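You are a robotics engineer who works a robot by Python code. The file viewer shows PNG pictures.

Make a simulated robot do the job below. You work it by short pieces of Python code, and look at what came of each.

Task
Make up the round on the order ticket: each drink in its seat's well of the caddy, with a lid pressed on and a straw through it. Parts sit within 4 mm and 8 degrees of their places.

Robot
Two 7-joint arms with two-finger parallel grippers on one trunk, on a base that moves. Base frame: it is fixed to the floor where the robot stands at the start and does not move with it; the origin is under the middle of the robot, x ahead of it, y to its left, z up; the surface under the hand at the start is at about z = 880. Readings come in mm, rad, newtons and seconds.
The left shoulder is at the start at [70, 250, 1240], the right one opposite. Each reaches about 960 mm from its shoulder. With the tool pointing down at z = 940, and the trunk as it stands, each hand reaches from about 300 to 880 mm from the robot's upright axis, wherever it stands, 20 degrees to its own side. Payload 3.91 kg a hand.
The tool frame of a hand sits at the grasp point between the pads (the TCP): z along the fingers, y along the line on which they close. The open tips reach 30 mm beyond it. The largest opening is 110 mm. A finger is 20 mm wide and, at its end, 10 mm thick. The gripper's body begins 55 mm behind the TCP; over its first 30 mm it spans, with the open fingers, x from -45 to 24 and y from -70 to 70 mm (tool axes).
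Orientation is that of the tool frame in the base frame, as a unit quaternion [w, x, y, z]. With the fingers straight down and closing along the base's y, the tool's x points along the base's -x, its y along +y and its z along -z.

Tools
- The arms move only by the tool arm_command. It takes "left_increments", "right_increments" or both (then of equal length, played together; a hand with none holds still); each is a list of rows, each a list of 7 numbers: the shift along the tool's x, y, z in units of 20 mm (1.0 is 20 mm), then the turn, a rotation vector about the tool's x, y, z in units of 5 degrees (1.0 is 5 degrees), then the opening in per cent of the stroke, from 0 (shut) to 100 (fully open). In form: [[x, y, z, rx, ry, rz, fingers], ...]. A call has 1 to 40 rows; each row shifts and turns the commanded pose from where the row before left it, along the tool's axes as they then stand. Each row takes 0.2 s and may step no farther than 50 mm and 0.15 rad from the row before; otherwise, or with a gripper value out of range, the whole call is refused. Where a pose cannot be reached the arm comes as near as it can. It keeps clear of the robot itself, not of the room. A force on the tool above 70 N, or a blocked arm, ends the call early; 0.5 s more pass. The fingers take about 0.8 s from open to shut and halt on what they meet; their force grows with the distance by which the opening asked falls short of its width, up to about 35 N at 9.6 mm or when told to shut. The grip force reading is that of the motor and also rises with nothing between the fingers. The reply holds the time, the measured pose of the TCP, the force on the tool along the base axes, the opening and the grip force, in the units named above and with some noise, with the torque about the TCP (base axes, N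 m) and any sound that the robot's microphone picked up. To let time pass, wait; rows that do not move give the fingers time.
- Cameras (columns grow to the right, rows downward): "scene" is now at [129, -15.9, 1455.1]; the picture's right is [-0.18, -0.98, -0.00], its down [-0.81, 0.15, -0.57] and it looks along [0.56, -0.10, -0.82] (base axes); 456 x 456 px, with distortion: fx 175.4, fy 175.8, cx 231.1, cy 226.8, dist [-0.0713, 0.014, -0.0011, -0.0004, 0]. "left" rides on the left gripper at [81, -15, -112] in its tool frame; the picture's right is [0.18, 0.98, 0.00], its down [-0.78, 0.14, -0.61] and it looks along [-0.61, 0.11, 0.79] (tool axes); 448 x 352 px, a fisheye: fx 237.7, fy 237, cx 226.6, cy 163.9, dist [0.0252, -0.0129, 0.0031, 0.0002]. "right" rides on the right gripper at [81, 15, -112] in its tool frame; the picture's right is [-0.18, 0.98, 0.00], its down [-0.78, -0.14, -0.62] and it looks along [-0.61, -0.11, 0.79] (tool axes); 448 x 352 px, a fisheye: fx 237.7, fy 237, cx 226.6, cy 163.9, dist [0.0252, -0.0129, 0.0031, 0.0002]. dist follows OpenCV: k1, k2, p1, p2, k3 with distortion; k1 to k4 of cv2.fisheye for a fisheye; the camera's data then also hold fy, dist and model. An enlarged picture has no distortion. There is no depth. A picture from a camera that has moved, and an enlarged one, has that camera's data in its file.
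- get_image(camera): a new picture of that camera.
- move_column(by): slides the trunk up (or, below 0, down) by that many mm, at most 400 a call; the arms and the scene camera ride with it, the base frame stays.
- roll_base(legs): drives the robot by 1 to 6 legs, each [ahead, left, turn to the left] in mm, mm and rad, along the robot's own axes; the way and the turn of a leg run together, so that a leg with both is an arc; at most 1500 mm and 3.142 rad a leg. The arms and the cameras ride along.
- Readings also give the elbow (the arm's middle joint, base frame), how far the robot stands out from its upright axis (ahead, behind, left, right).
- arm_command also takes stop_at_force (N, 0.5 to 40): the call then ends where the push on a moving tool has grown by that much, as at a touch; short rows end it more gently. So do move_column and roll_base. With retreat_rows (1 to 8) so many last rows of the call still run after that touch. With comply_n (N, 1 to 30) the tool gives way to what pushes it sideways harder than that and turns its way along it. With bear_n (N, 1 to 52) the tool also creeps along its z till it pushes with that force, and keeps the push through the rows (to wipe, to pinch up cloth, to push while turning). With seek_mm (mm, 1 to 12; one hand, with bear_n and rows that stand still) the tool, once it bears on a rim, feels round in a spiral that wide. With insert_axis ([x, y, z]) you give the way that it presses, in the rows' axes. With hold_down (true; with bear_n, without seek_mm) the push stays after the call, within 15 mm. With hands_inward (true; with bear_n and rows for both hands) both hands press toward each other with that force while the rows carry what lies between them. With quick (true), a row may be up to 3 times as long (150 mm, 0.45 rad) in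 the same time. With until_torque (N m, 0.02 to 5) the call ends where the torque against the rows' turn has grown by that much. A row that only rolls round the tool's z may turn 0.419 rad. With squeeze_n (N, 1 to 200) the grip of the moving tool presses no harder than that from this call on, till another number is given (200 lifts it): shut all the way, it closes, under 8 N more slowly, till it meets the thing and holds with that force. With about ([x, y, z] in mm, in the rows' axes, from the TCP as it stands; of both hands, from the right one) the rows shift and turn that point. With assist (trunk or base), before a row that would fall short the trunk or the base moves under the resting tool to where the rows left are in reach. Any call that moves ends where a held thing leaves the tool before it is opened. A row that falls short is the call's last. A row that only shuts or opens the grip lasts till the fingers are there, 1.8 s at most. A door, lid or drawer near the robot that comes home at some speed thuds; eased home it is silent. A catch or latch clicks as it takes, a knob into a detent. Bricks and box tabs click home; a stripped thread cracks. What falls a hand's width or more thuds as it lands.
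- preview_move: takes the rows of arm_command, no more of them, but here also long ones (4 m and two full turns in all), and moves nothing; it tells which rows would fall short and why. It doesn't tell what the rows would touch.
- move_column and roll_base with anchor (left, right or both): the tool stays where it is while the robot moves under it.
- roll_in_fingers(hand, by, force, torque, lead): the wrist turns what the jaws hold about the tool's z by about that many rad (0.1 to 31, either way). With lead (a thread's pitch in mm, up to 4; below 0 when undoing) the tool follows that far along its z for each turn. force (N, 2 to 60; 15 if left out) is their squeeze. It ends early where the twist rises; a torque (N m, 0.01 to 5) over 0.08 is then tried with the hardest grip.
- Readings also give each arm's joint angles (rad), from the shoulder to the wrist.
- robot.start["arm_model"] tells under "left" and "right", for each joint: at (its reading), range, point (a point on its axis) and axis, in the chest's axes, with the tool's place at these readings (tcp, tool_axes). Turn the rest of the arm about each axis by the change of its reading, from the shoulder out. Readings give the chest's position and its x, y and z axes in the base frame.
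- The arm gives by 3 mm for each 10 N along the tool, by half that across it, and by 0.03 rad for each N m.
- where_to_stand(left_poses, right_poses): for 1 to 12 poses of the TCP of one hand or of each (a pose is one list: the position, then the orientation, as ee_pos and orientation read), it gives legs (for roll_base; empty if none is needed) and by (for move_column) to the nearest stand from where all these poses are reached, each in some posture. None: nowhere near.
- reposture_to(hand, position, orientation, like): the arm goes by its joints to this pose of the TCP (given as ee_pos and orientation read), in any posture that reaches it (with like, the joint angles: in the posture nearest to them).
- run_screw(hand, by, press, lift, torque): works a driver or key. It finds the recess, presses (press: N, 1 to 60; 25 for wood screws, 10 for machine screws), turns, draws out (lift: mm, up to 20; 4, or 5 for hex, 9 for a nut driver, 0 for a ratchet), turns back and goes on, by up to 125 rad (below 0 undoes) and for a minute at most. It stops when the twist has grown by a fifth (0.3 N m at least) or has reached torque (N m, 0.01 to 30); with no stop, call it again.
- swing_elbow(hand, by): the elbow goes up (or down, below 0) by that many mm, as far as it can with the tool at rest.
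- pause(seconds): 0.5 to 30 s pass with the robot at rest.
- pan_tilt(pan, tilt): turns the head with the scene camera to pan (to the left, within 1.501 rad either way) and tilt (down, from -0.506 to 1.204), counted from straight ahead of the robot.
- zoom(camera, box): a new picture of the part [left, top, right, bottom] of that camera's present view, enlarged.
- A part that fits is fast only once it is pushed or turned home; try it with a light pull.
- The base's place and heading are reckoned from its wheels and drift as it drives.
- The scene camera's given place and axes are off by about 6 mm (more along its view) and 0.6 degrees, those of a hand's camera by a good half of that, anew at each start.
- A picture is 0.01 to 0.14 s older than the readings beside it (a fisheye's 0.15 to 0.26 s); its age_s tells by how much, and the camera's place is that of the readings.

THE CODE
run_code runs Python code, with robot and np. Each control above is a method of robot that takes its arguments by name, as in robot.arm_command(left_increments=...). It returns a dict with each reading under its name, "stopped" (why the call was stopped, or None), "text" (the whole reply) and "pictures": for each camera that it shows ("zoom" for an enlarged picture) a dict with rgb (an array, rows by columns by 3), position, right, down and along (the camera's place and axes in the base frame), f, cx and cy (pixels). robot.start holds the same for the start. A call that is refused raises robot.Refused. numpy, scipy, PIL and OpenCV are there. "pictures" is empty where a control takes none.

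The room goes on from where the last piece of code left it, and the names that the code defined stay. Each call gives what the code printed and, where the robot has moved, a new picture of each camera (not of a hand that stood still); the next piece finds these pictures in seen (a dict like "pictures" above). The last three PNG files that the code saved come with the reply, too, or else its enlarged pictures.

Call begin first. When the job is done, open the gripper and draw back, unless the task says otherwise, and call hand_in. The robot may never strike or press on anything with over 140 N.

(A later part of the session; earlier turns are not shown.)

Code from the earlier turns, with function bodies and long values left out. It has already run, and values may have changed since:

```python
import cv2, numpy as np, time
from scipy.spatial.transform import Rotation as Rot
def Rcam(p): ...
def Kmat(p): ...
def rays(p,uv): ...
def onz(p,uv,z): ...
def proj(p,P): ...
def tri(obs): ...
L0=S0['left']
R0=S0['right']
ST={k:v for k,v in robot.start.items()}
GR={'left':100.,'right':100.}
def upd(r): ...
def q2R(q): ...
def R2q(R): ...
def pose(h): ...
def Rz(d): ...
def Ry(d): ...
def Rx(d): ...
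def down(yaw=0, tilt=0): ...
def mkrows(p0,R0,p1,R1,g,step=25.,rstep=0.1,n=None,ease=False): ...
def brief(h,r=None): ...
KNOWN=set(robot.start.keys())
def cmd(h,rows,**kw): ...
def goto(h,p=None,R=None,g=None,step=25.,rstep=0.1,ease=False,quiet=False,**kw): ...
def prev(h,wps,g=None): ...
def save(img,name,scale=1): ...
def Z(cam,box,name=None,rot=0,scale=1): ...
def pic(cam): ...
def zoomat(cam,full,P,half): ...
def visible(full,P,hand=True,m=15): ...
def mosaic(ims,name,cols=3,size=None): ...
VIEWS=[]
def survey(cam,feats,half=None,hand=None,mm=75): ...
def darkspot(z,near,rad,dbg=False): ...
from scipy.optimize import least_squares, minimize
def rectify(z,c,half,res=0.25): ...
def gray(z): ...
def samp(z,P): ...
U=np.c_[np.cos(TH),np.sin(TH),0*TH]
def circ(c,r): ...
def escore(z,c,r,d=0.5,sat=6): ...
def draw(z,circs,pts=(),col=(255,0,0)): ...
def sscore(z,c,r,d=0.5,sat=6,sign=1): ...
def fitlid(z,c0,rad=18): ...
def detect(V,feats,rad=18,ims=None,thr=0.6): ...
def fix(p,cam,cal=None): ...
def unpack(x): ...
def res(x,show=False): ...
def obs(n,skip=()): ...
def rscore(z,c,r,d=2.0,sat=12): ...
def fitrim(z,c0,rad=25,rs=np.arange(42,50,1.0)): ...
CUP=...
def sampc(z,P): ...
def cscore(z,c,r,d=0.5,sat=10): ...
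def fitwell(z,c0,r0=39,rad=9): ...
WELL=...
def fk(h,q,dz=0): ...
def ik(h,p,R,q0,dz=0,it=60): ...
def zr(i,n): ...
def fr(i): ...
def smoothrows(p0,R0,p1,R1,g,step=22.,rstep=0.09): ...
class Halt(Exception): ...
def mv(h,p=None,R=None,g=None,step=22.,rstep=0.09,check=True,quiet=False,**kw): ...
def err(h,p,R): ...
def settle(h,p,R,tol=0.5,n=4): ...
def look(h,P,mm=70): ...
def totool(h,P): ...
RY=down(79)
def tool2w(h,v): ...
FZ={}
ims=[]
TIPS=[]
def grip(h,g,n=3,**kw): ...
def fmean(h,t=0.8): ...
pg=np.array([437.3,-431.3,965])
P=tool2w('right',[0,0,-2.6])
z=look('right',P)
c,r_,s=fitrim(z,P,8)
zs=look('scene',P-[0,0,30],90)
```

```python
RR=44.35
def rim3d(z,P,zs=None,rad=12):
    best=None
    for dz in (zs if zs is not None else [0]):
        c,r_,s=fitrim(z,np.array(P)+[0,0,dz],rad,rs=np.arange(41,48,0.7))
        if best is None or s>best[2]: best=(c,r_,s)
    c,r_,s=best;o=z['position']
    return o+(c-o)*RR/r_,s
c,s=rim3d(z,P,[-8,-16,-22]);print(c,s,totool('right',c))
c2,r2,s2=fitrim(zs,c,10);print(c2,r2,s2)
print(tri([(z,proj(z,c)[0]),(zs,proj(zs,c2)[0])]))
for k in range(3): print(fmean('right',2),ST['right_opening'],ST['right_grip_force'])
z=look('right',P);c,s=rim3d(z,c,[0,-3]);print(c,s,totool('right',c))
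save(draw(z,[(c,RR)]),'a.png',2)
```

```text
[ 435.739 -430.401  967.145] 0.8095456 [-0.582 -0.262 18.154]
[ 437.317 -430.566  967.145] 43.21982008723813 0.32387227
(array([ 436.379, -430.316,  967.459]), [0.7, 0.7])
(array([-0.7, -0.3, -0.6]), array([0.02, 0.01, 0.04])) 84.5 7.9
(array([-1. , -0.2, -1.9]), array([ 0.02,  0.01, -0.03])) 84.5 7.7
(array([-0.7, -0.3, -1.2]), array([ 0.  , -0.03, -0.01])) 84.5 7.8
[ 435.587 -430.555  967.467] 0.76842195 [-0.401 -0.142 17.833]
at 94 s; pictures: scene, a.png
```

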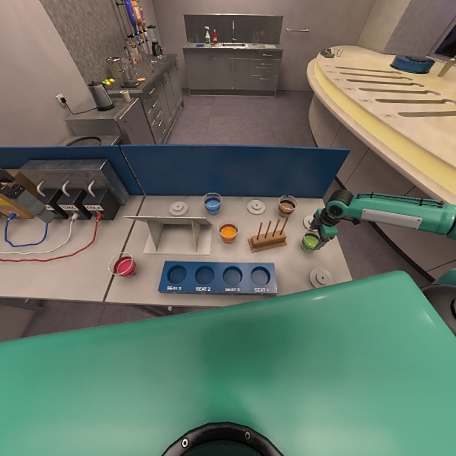

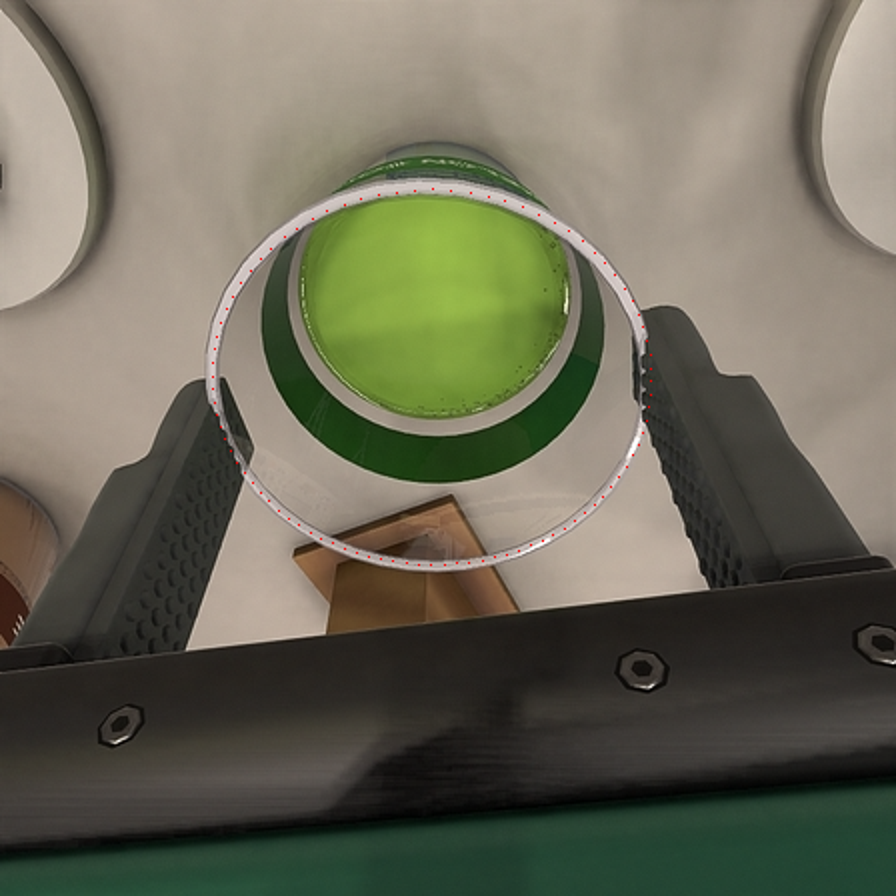

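```python
KNOWN.update(['left_mean force','right_mean force'])
grip('right',100,n=2)
pg=np.array([436.,-430.6,960])
mv('right',pg,RY,step=10);settle('right',pg,RY,0.7,3)
F0=fmean('right',2)[0];print(F0)
grip('right',0,n=2,squeeze_n=20)
print(fmean('right'),ST['right_opening'],ST['right_grip_force'])
P=tool2w('right',[0,0,-7]);z=look('right',P);c,s=rim3d(z,P,[0,-3]);print('before',c,s,totool('right',c))
mv('right',pg+[0,0,10],RY,step=3)
print(fmean('right',2),ST['right_opening'],ST['right_grip_force'])
P=tool2w('right',[0,0,-7]);z=look('right',P);c,s=rim3d(z,P,[0,-5,-10]);print('after',c,s,totool('right',c))
save(draw(z,[(c,RR)]),'a.png',2)
```

```text
right t 95.0 p [ 435.6 -430.9  985.5] z-ax [-0.002 -0.001 -1.   ] y-ax [-0.982  0.189  0.001] F [-0.2, -0.2, -0.4] T [0.0, 0.02, 0.02] open 109.4 gf 0.1 | stopped: None
right t 96.3 p [ 437.  -430.5  959.3] z-ax [-0.003 -0.003 -1.   ] y-ax [-0.982  0.189  0.003] F [0.6, 0.1, 0.0] T [-0.02, 0.02, 0.01] open 109.4 gf 0.0 | stopped: None
settled 1 [-0.7 -0.1 -0.5] [ 0.088  0.073 -0.288]
[-0.7 -0.5  0. ]
right t 100.7 p [ 436.3 -430.2  960.7] z-ax [ 0.001 -0.004 -1.   ] y-ax [-0.98   0.197 -0.002] F [-0.6, -0.5, 0.6] T [0.0, 0.01, 0.0] open 83.1 gf 19.0 | stopped: None
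(array([-0.4,  0. , -0.4]), array([-0.01,  0.  ,  0.  ])) 82.6 17.8
before [ 436.41  -428.934  964.408] 0.5219373 [-1.248  0.135 -3.713]
right t 103.0 p [ 435.5 -431.1  969.9] z-ax [ 0.001  0.006 -1.   ] y-ax [-0.983  0.186  0.001] F [0.6, 0.8, -0.8] T [0.0, 0.0, -0.01] open 82.6 gf 17.9 | stopped: None
(array([ 0.4,  0.6, -1.4]), array([ 0.04,  0.  , -0.01])) 82.6 17.8
after [ 433.68  -431.037  973.2  ] 0.46868584 [ 0.202  2.016 -3.   ]
at 105 s; pictures: scene, right, a.png
```

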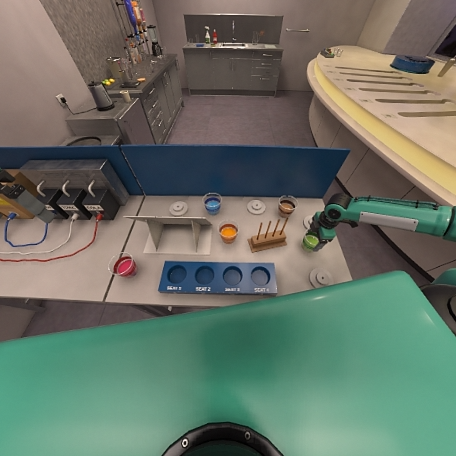

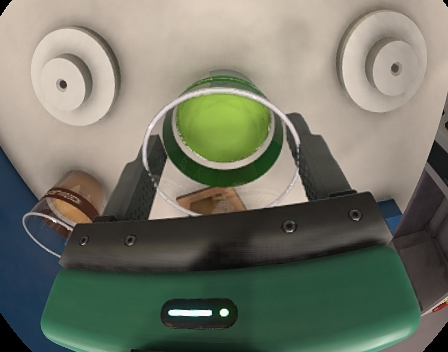

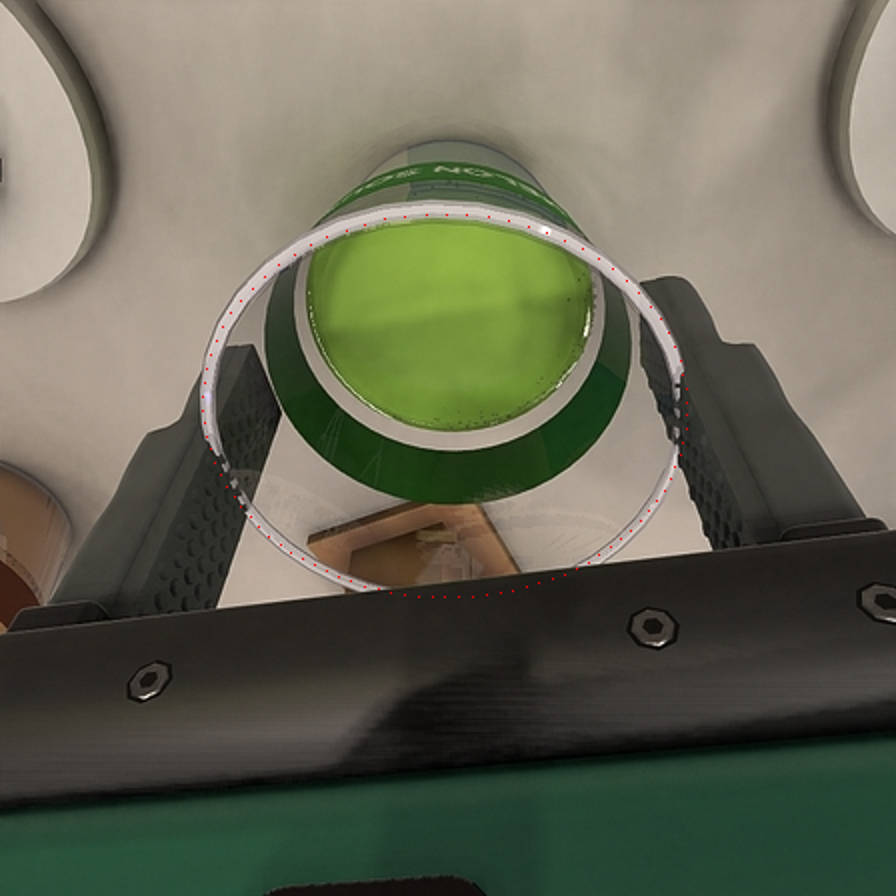

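```python
def fixedzoom(h,box):
    full=pic(h);z=dict(robot.zoom(camera=h,box=box)['pictures']['zoom'])
    for k in('position','right','down','along'): z[k]=full[k]
    return fix(z,h)
BOX=[130,50,320,240]
def ell(c,a,b,R): return np.array(c)+np.outer(U[:,0]*a,R[:,0])+np.outer(U[:,1]*b,R[:,1])
def rimintool(h,z,x0):
    p,R=pose(h)
    def f(x):
        c=p+R@x[:3];a=RR+x[3];b=RR-x[3]
        m=samp(z,ell(c,a,b,R));i=samp(z,ell(c,a-2.2,b-2.2,R));o=samp(z,ell(c,a+2.2,b+2.2,R))
        m=0.5*m+0.25*(samp(z,ell(c,a-.6,b-.6,R))+samp(z,ell(c,a+.6,b+.6,R)))
        return -np.nansum(np.tanh(np.minimum(m-i,m-o)/25))/len(m)
    best=None
    for dz in(-3,0,3):
      for dx in(-1.5,0,1.5):
        x=np.array(x0,float)+[dx,0,dz,0]
        o=minimize(f,x,method='Nelder-Mead',options=dict(initial_simplex=np.r_[[x],x+1.0*np.eye(4)],xatol=0.03,fatol=1e-4))
        if best is None or o.fun<best.fun:best=o
    x=best.x;im=z['rgb'].copy()
    for u,v in proj(z,ell(p+R@x[:3],RR+x[3],RR-x[3],R)):
        if 0<=u<im.shape[1]-1 and 0<=v<im.shape[0]-1: im[int(round(v)),int(round(u))]=(255,0,0)
    return x,-best.fun,im
za=fixedzoom('right',BOX);x,s,ia=rimintool('right',za,[0,0,-5,1]);print(x,s)
mv('right',pg+[0,0,25],RY,step=4)
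print(fmean('right',4),ST['right_opening'],ST['right_grip_force'])
zb=fixedzoom('right',BOX);x,s,ib=rimintool('right',zb,[0,0,-5,1]);print(x,s)
zs=look('scene',tool2w('right',[0,0,30]),90)
mosaic([ia,ib,((za['rgb'].astype(int)+zb['rgb'])//2).astype(np.uint8),zs['rgb']],'a.png',2,600)
```

```text
[ 0.137  2.347 -3.331  1.371] 0.5152016282081604
right t 106.8 p [ 436.4 -430.7  983.5] z-ax [-0.002 -0.001 -1.   ] y-ax [-0.983  0.186  0.001] F [-0.7, 0.0, -0.6] T [0.0, -0.02, 0.01] open 82.6 gf 17.6 | stopped: None
(array([ 0.6, -0.4, -1.1]), array([0.02, 0.01, 0.02])) 82.6 17.8
[ 0.473  0.691 -6.285  1.276] 0.49078369140625
at 111 s; pictures: scene, right, a.png
```

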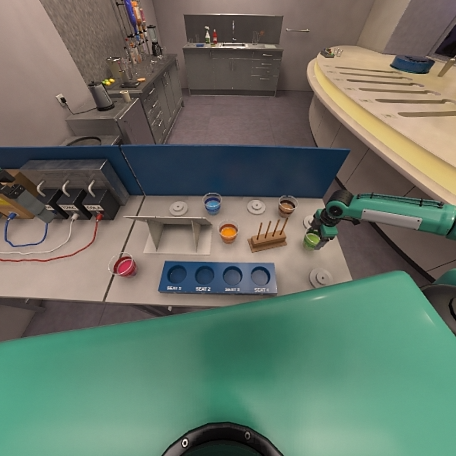

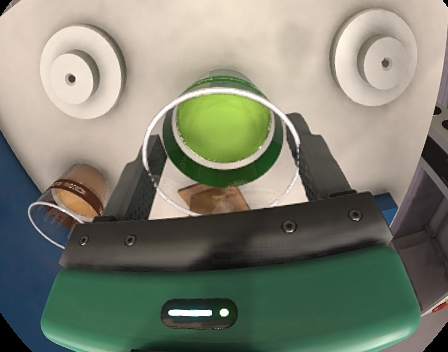

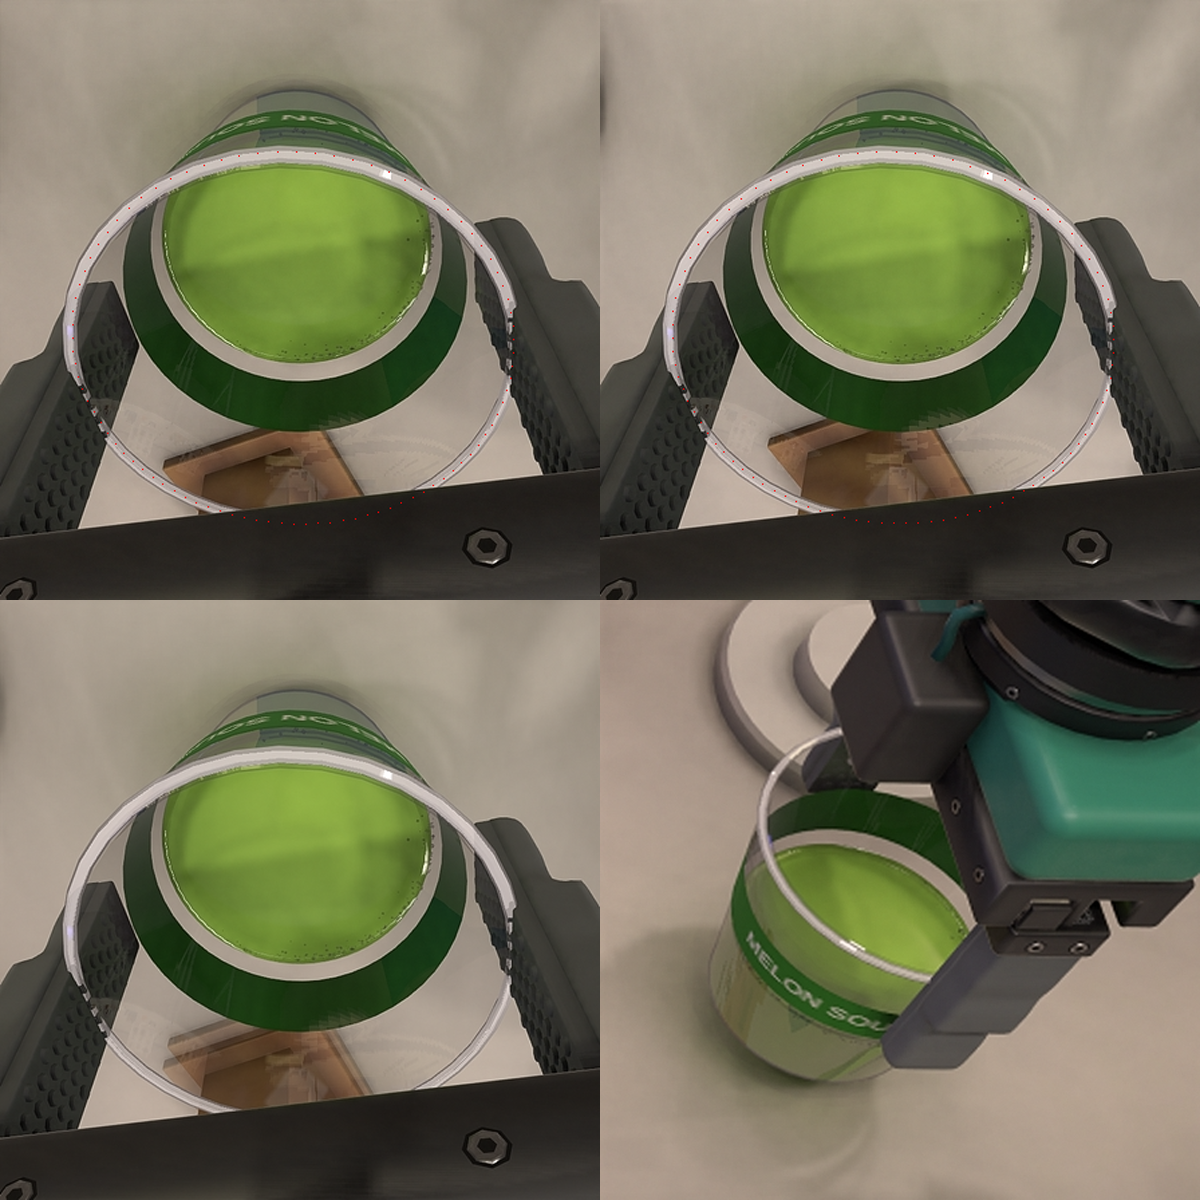

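```python
mv('right',[436,-431,1030],RY,step=10)
mv('right',[375,-330,1030],RY,step=15)
zb=fixedzoom('right',BOX);x,s,ib=rimintool('right',zb,[0,0,-5,1]);print(x,s)
if x[2]>2: raise Halt('slip')
mv('right',[375,0,1030],RY,step=18)
mv('right',[398.6,149.2,1030],RY,step=15)
settle('right',[398.6,149.2,1030],RY,0.7,3)
zb=fixedzoom('right',BOX);x,s,ib=rimintool('right',zb,[0,0,-5,1]);print(x,s)
zs=look('scene',tool2w('right',[0,0,70]),90)
print(ST['right_joint angles'],ST['right_elbow'])
mosaic([ib,zs['rgb']],'a.png',2,700)
```

```text
right t 112.8 p [ 436.1 -431.6 1030.1] z-ax [-0.002 -0.001 -1.   ] y-ax [-0.981  0.194  0.001] F [-0.2, -0.4, -1.1] T [-0.04, 0.0, -0.02] open 82.6 gf 17.2 | stopped: None
right t 115.8 p [ 374.9 -329.9 1030.4] z-ax [-0.002 -0.001 -1.   ] y-ax [-0.981  0.196  0.001] F [0.3, 0.7, -2.1] T [-0.04, 0.0, 0.0] open 82.6 gf 18.0 | stopped: None
[-1.07   0.328 -4.132  1.522] 0.6974400281906128
right t 120.8 p [ 373.4   -0.5 1031.9] z-ax [ 0.006  0.005 -1.   ] y-ax [-0.983  0.186 -0.005] F [0.2, 0.6, -0.9] T [-0.03, 0.0, -0.01] open 82.6 gf 17.5 | stopped: None
right t 124.4 p [ 398.4  149.4 1028.5] z-ax [ 0.004 -0.002 -1.   ] y-ax [-0.982  0.191 -0.004] F [0.2, 0.1, -0.7] T [-0.06, 0.02, 0.03] open 82.6 gf 17.9 | stopped: None
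settled 2 [-1.3 -0.1 -2.6] [-0.13   0.338  0.196]
[-1.932  1.784 -3.087  1.323] 0.6125668883323669
[1.281, -0.028, -1.674, 1.73, 1.26, -1.524, 0.403] [451.3, -220.3, 1248.2]
at 126 s; pictures: scene, right, a.png
```

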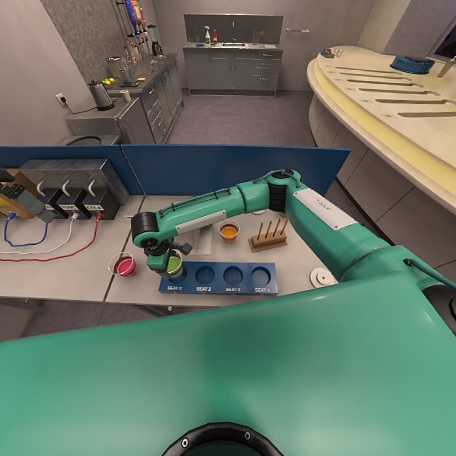

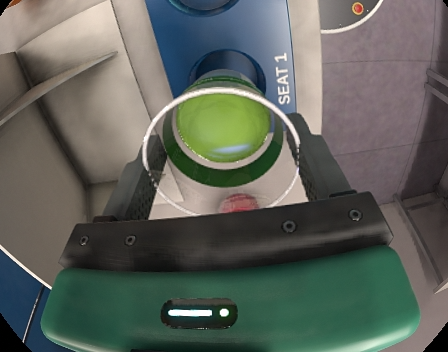

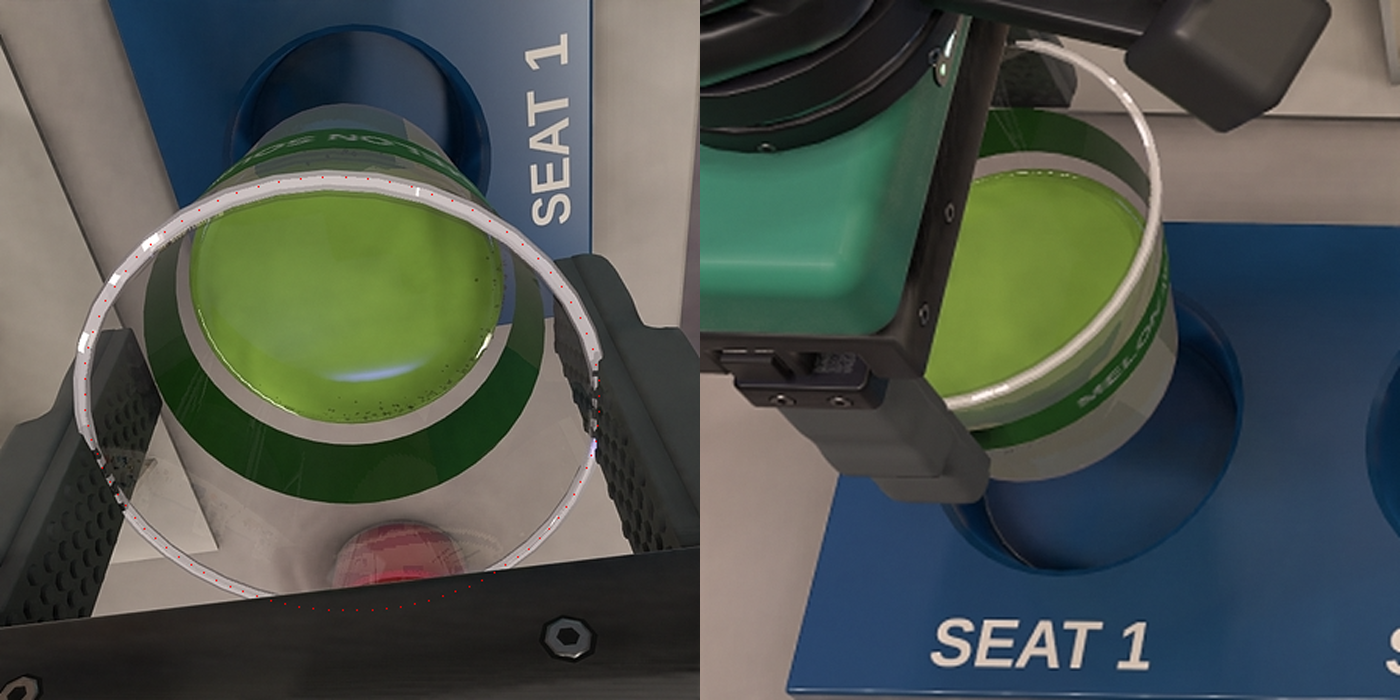

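```python
def wellcheck(h,w,zb=82):
    z=look(h,WELL[w],55)
    c,r_,s=fitwell(z,WELL[w],rad=4)
    cb=tool2w(h,[0,0,zb])
    print('well',c,r_,s,'cup bottom (assumed)',cb)
    im=draw(z,[(c,r_)]);z2=dict(z);z2['rgb']=im
    return c,draw(z2,[(cb,32.)],col=(255,255,0))
c,im=wellcheck('right','w1');save(im,'a.png',2)
```

```text
well [395.857 149.942 915.2  ] 39.230294990803195 0.48617541790008545 cup bottom (assumed) [400.384 149.486 950.602]
at 126 s; pictures: a.png
```

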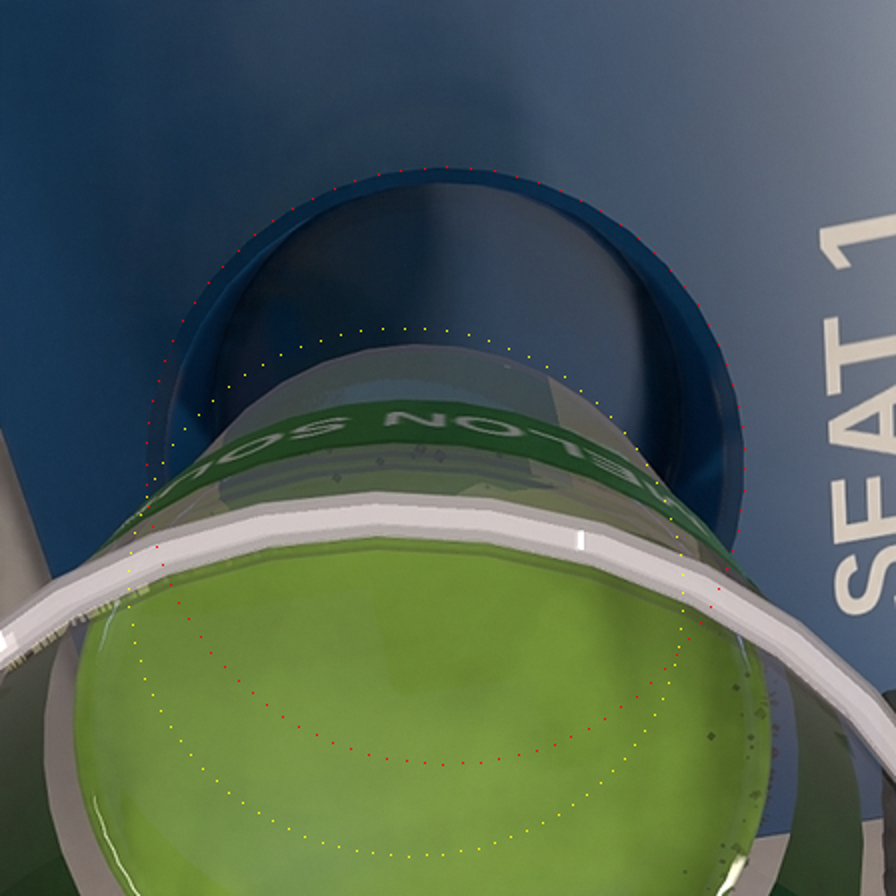

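```python
mv('right',[396.3,149.8,1003],RY,step=8)
c,im=wellcheck('right','w1');save(im,'a.png',2)
```

```text
right t 127.9 p [ 395.1  148.9 1003.6] z-ax [-0.007  0.002 -1.   ] y-ax [-0.983  0.186  0.007] F [-0.2, -0.3, -1.0] T [0.02, -0.01, 0.06] open 82.6 gf 17.7 | stopped: None
well [395.98  148.973 915.2  ] 38.962654735248435 0.4155213534832001 cup bottom (assumed) [394.534 149.07  921.602]
at 128 s; pictures: scene, right, a.png
```

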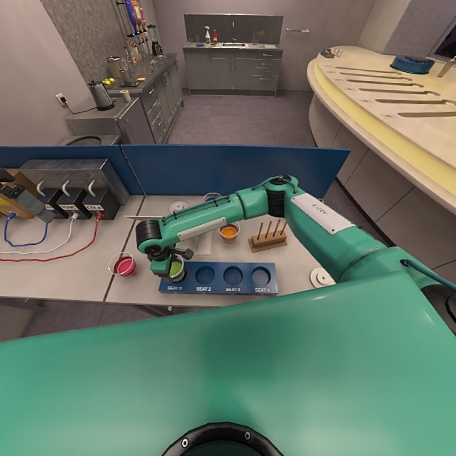

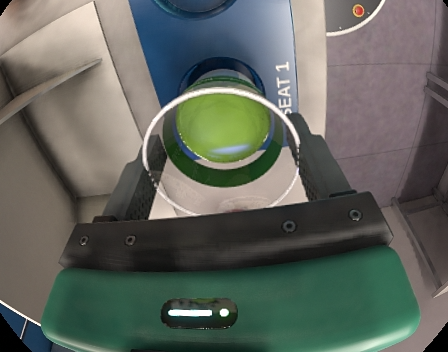

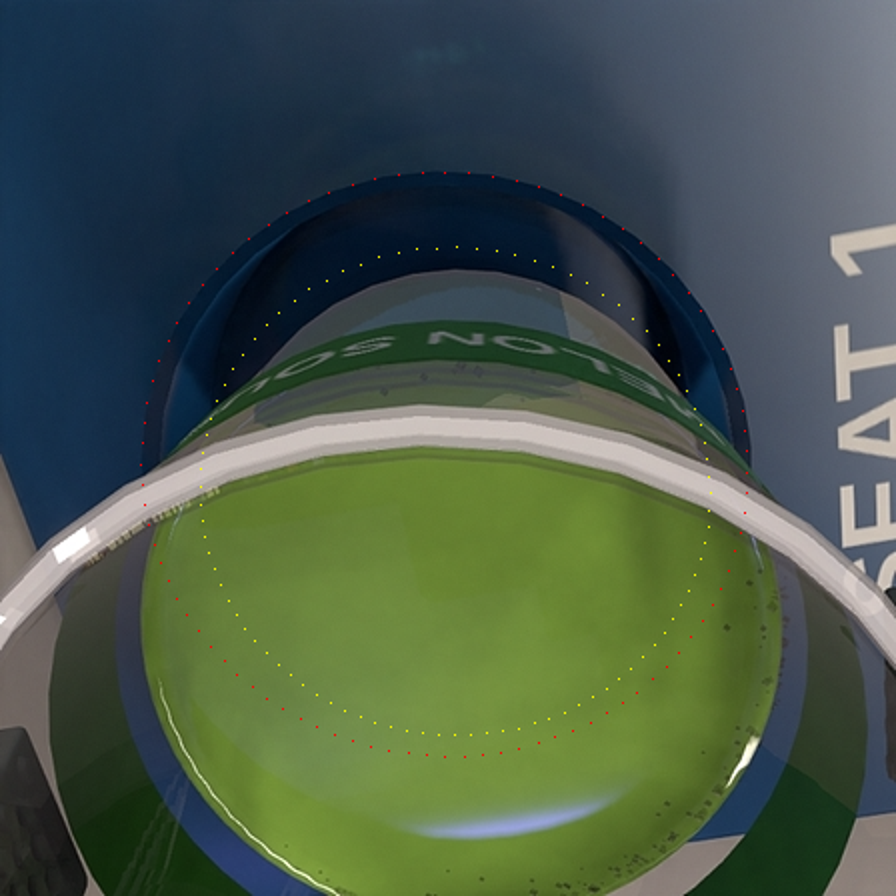

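```python
mv('right',[396.5,148.8,978],RY,step=4,stop_at_force=4)
print(fmean('right',1))
mv('right',[396.5,148.8,962],RY,step=1.5,stop_at_force=2.5)
print(fmean('right',1))
zb=fixedzoom('right',BOX);x,s,ib=rimintool('right',zb,[0,0,-5,1]);print(x,s,tool2w('right',x[:3]))
zs=look('scene',tool2w('right',[0,0,50]),80)
mosaic([ib,zs['rgb']],'a.png',2,700)
```

```text
right t 130.2 p [396.9 149.8 977.1] z-ax [-0.003 -0.005 -1.   ] y-ax [-0.982  0.189  0.002] F [0.1, 0.0, -1.3] T [-0.01, 0.03, -0.03] open 82.6 gf 17.3 | stopped: None
(array([ 0.7,  0.6, -0.8]), array([ 0.02, -0.03, -0.01]))
right t 133.5 p [395.7 151.2 968.3] z-ax [-0.003 -0.005 -1.   ] y-ax [-0.982  0.191  0.002] F [0.5, -0.6, 0.4] T [-0.07, -0.04, -0.04] open 82.6 gf 17.8 | stopped: stopped in row 9 (right hand): the force on the tool changed by as much as was asked; the commanded pose now lies on the row's line, as far along as the tool got
    stopped in row 9 (right hand) : the force on the tool changed by as much as was asked; the commanded pose now lies on the row's line, as far along as the tool got
(array([ 0.4, -1.6,  0. ]), array([-0.04, -0.02,  0.02]))
[ 0.24  -1.016 -5.947  1.503] 0.6653701663017273 [396.671 150.902 974.246]
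at 135 s; pictures: scene, right, a.png
```

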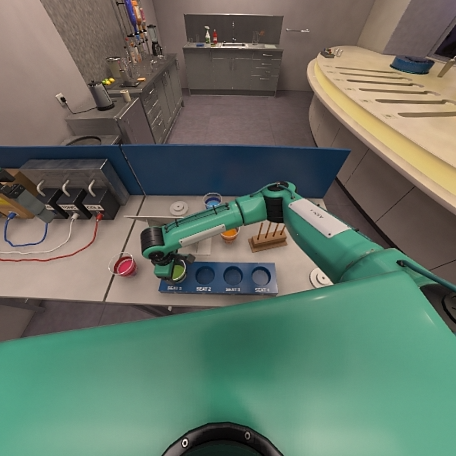

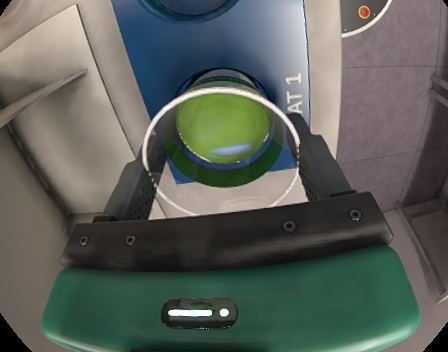

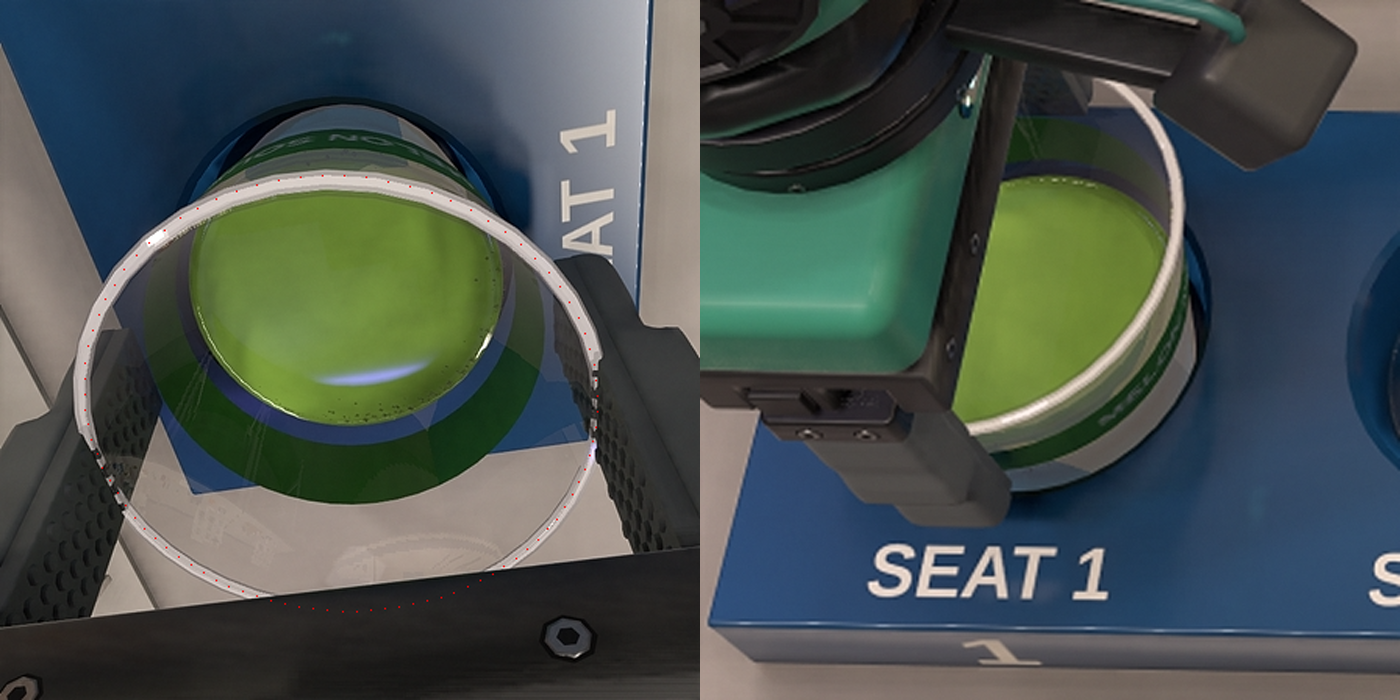

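```python
def rel(h,d,n=2,g=None,drot=None,quiet=False,**kw):
    p,R=pose(h);v=R.T@np.array(d,float)/20/n
    a=np.zeros(3) if drot is None else R.T@np.array(drot,float)/5/n
    r=cmd(h,[[*map(float,v),*map(float,a),GR[h] if g is None else g]]*n,**kw)
    if not quiet:brief(h,r)
    return r
rel('right',[0.3,-1.5,0])
rel('right',[0,0,-5],n=5,stop_at_force=3)
print(fmean('right',1))
zb=fixedzoom('right',BOX);x,s,ib=rimintool('right',zb,[0,0,-5,1]);print(x,s,tool2w('right',x[:3]))
```

```text
right t 135.2 p [399.  147.8 969. ] z-ax [-0.006 -0.002 -1.   ] y-ax [-0.982  0.189  0.005] F [-0.9, 0.5, 0.0] T [0.08, 0.02, -0.01] open 82.6 gf 18.0 | stopped: None
right t 136.3 p [398.8 148.  969. ] z-ax [-0.003 -0.005 -1.   ] y-ax [-0.982  0.191  0.002] F [-0.1, 0.1, -0.1] T [-0.02, -0.01, -0.03] open 82.6 gf 17.7 | stopped: stopped in row 3 (right hand): the force on the tool changed by as much as was asked; the commanded pose now lies on the row's line, as far along as the tool got
    stopped in row 3 (right hand) : the force on the tool changed by as much as was asked; the commanded pose now lies on the row's line, as far along as the tool got
(array([ 1. , -0.1,  1. ]), array([-0.03, -0.05,  0.01]))
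[-0.362  2.711 -3.504  1.43 ] 0.6710736751556396 [396.215 148.898 972.504]
at 137 s; pictures: scene, 348_zoom.png
```

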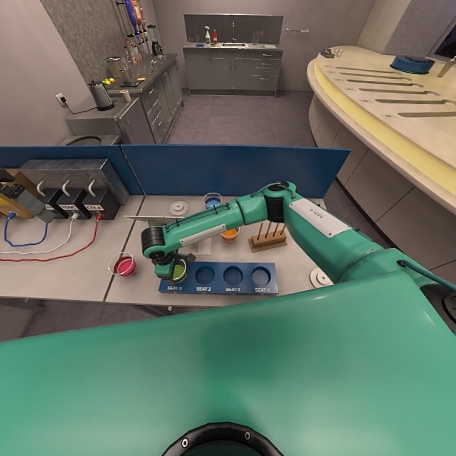

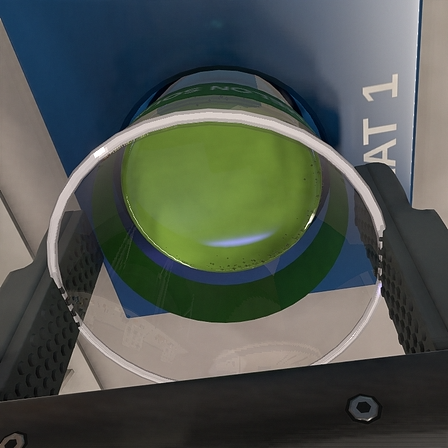

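```python
for k in range(5):
    r=upd(robot.pause(seconds=0.5));f=pic('right');p,R=pose('right')
    print(p,ST['right_orientation'],f['position'],R.T@(f['position']-p),ST['right_joint angles'],ST['chest position'],ST['robot x, y, heading'],ST['right_wrist_force'])
print(r['text'])
```

```text
[398.8 148.  969. ] [-0.003, -0.636, 0.772, -0.002] [ 367.3   71.8 1080.9] [  81.621   16.414 -111.306] [1.196, -0.033, -1.745, 1.655, 1.182, -1.456, 0.367] [4.5, 3.5, 1360.3] [3.4, 0.5, 0.002] [0.3, 0.4, 0.4]
[398.8 148.  969. ] [-0.003, -0.636, 0.772, -0.002] [ 367.3   71.8 1080.9] [  81.621   16.414 -111.306] [1.196, -0.033, -1.745, 1.655, 1.182, -1.456, 0.367] [4.5, 3.5, 1360.3] [3.4, 0.5, 0.002] [-0.3, -1.1, -0.9]
[398.8 148.  969. ] [-0.003, -0.636, 0.772, -0.002] [ 367.3   71.8 1080.9] [  81.621   16.414 -111.306] [1.196, -0.033, -1.745, 1.655, 1.182, -1.456, 0.367] [4.5, 3.5, 1360.3] [3.4, 0.5, 0.002] [0.2, 0.2, 0.1]
[398.7 148.  969. ] [-0.003, -0.637, 0.771, -0.001] [ 367.3   71.8 1080.9] [  81.414   16.717 -111.384] [1.196, -0.033, -1.745, 1.656, 1.182, -1.456, 0.367] [4.5, 3.6, 1360.3] [3.4, 0.5, 0.002] [-0.3, -0.4, 0.8]
[398.8 148.  969. ] [-0.004, -0.637, 0.771, 0.0] [ 367.4   71.8 1080.9] [  81.443   17.031 -111.315] [1.196, -0.033, -1.745, 1.656, 1.182, -1.456, 0.367] [4.5, 3.6, 1360.3] [3.4, 0.5, 0.002] [-0.3, 0.0, -0.3]
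clock: 139.9
left_ee_pos: [400.0, 371.2, 1340.6]
left_orientation: [-0.003, 0.089, 0.996, -0.002]
left_wrist_force: [0.1, -0.4, 0.9]
left_mean force: [0.36, -0.22, 0.09]
left_torque: [-0.02, 0.02, 0.01]
left_opening: 110.0
left_grip_force: 0.0
left_joint angles: [2.075, 1.34, -1.595, 2.194, -1.192, 1.876, -2.409]
left_elbow: [165.7, 636.7, 1416.3]
right_ee_pos: [398.8, 148.0, 969.0]
right_orientation: [-0.004, -0.637, 0.771, 0.0]
right_wrist_force: [-0.3, 0.0, -0.3]
right_mean force: [0.29, -0.52, -0.28]
right_torque: [0.0, -0.06, -0.02]
right_opening: 82.6
right_grip_force: 17.6
right_joint angles: [1.196, -0.033, -1.745, 1.656, 1.182, -1.456, 0.367]
right_elbow: [443.6, -217.0, 1214.5]
trunk travel left (down, up): [-797.0, 143.0]
robot x, y, heading: [3.4, 0.5, 0.002]
stands out: [518.0, 290.0, 711.0, 309.0]
chest position: [4.5, 3.6, 1360.3]
chest axes: [[1.0, 0.0, -0.0032], [0.0, 1.0, -0.002], [0.0032, 0.002, 1.0]]
head pan, tilt: [-0.178, 0.958]
at 140 s; pictures: scene
```

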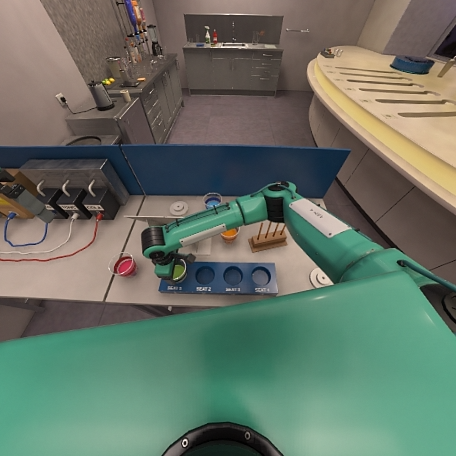

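```python
ref={}
for i,V in enumerate(VIEWS):
    if V['cam']=='scene':continue
    p,R=V['tcp'];f=V['full'];Rc=R.T@Rcam(f)
    ref.setdefault(V['cam'],[]).append((i,R.T@(f['position']-p),Rc))
for h,l in ref.items():
    Rm=Rot.from_matrix([x[2] for x in l]).mean().as_matrix();pm=np.mean([x[1] for x in l],0);print(h,pm,Rm.T)
    for i,t,Rc in l: print(i,t-pm,np.degrees(Rot.from_matrix(Rc@Rm.T).as_rotvec()))
for h,f in(('left',L0),('right',R0)):
    p=np.array(robot.start[h+'_ee_pos']);R=q2R(robot.start[h+'_orientation']);print(R.T@(f['position']-p))
```

```text
left [  80.696  -15.08  -111.566] [[ 0.179  0.984  0.   ]
 [-0.775  0.142 -0.615]
 [-0.606  0.11   0.788]]
1 [ 0.89  -0.658  0.893] [-0.062  0.077 -0.065]
3 [ 2.199 -1.075 -0.516] [-0.057 -0.09  -0.043]
4 [ 0.237 -1.934  0.944] [-0.034  0.14   0.16 ]
5 [-1.062  0.783  0.689] [ 0.     0.066 -0.082]
6 [ 0.464  0.352 -0.087] [-0.044 -0.158 -0.129]
7 [-1.088  0.556 -1.423] [0.124 0.014 0.031]
8 [-0.641  0.202  0.34 ] [ 0.035 -0.043  0.087]
9 [-0.999  1.774 -0.84 ] [ 0.038 -0.005  0.043]
right [  80.933   14.765 -112.301] [[-0.178  0.984  0.   ]
 [-0.776 -0.14  -0.616]
 [-0.606 -0.11   0.788]]
2 [-0.01  -0.242  0.991] [-0.082 -0.028 -0.044]
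11 [ 0.13   0.427 -1.534] [ 0.114 -0.098 -0.112]
12 [-0.667  0.465 -1.225] [ 0.035 -0.01   0.007]
13 [-0.124  0.022 -0.819] [ 0.009 -0.042  0.121]
14 [-0.678 -0.068 -0.455] [-0.11  -0.069  0.1  ]
15 [ 0.263 -2.377 -1.547] [-0.068 -0.019 -0.057]
16 [ 0.257 -0.355  1.652] [ 0.015 -0.001 -0.186]
17 [ 0.329 -0.295 -0.643] [-0.069 -0.056  0.044]
18 [0.237 1.601 0.313] [0.041 0.1   0.014]
19 [0.27  0.66  0.909] [ 0.136 -0.115 -0.138]
20 [ 0.534 -1.154  1.657] [0.025 0.112 0.248]
21 [0.938 0.472 0.155] [-0.052  0.086 -0.075]
22 [-0.077  0.224  1.143] [0.101 0.163 0.091]
23 [-1.402  0.621 -0.596] [-0.094 -0.023 -0.013]
[  79.8    -14.578 -110.929]
[  81.023   14.623 -111.209]
at 140 s; pictures: none, as the robot has not moved
```

```python
def _orth(M):
    u,_,vt=np.linalg.svd(M);return u@vt
RM={'right':_orth(np.array([[-0.1785,0.984,0],[-0.7755,-0.141,-0.6155],[-0.606,-0.11,0.788]]).T),'left':_orth(np.array([[0.1785,0.984,0],[-0.7755,0.141,-0.6155],[-0.606,0.11,0.788]]).T)}
TM={'right':np.array([81,15,-112.]),'left':np.array([81,-15,-112.])}
def cam2tcp(h,f):
    R=_orth(Rcam(f))@RM[h].T; return np.array(f['position'])-R@TM[h],R
def cpose(h): return cam2tcp(h,robot.get_image(camera=h)['pictures'][h])
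def both(h):
    p,R=cpose(h);print('  cam-derived',p,np.degrees(Rot.from_matrix(R@RY.T).as_rotvec()),'reading',pose(h)[0],np.degrees(Rot.from_matrix(pose(h)[1]@RY.T).as_rotvec()))
both('right')
grip('right',100,n=3);both('right')
def trel(h,v,n=2,**kw):
    return cmd(h,[[*(float(x)/20/n for x in v),0,0,0,GR[h]]]*n,**kw)
for v in([0,0,-20],[0,0,-20],[0,0,-20],[2,0,0],[2,0,0],[-4,0,0],[0,1,0],[0,1,0],[0,-2,0]):
    trel('right',v,3);both('right')
z=look('right',WELL['w1']+[0,0,58]);c,s=rim3d(z,WELL['w1']+[0,0,58],[0]);print(c,s)
save(draw(z,[(c,RR)]),'a.png',2)
```

```text
cam-derived [396.868 147.759 968.242] [-0.395  0.253  0.162] reading [398.8 148.  969. ] [-0.292  0.354  0.127]
right t 140.8 p [397.3 147.2 969.3] z-ax [-0.003  0.    -1.   ] y-ax [-0.982  0.191  0.003] F [-0.5, 0.6, 0.2] T [0.0, 0.01, 0.01] open 109.6 gf 0.1 | stopped: None
  cam-derived [397.61  146.916 966.93 ] [0.089 0.169 0.178] reading [397.3 147.2 969.3] [ 0.016  0.161 -0.034]
  cam-derived [397.854 147.876 989.072] [0.05  0.182 0.053] reading [396.4 147.9 989.3] [0.016 0.161 0.039]
  cam-derived [ 397.618  149.301 1008.876] [0.123 0.17  0.022] reading [ 395.6  149.4 1008.1] [0.016 0.161 0.039]
  cam-derived [ 397.691  148.559 1029.277] [0.186 0.138 0.089] reading [ 397.   148.8 1028.5] [0.016 0.161 0.039]
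  cam-derived [ 396.49   146.091 1029.324] [-0.004  0.135  0.094] reading [ 396.7  146.5 1029.1] [0.016 0.161 0.039]
  cam-derived [ 395.992  142.411 1028.454] [0.067 0.26  0.06 ] reading [ 396.1  143.4 1028.9] [0.016 0.161 0.039]
  cam-derived [ 396.301  148.2   1028.133] [0.011 0.157 0.053] reading [ 396.   147.9 1028.4] [ 0.016  0.161 -0.034]
  cam-derived [ 396.185  148.546 1028.261] [0.03  0.153 0.071] reading [ 395.9  148.3 1028.6] [0.016 0.161 0.039]
  cam-derived [ 396.212  147.893 1030.11 ] [0.13  0.123 0.171] reading [ 396.2  148.4 1030.8] [0.016 0.161 0.039]
  cam-derived [ 397.612  148.395 1029.406] [0.013 0.213 0.039] reading [ 396.1  148.1 1029.5] [0.016 0.161 0.039]
[397.592 149.455 973.891] 0.99999905
at 149 s; pictures: scene, right, a.png
```

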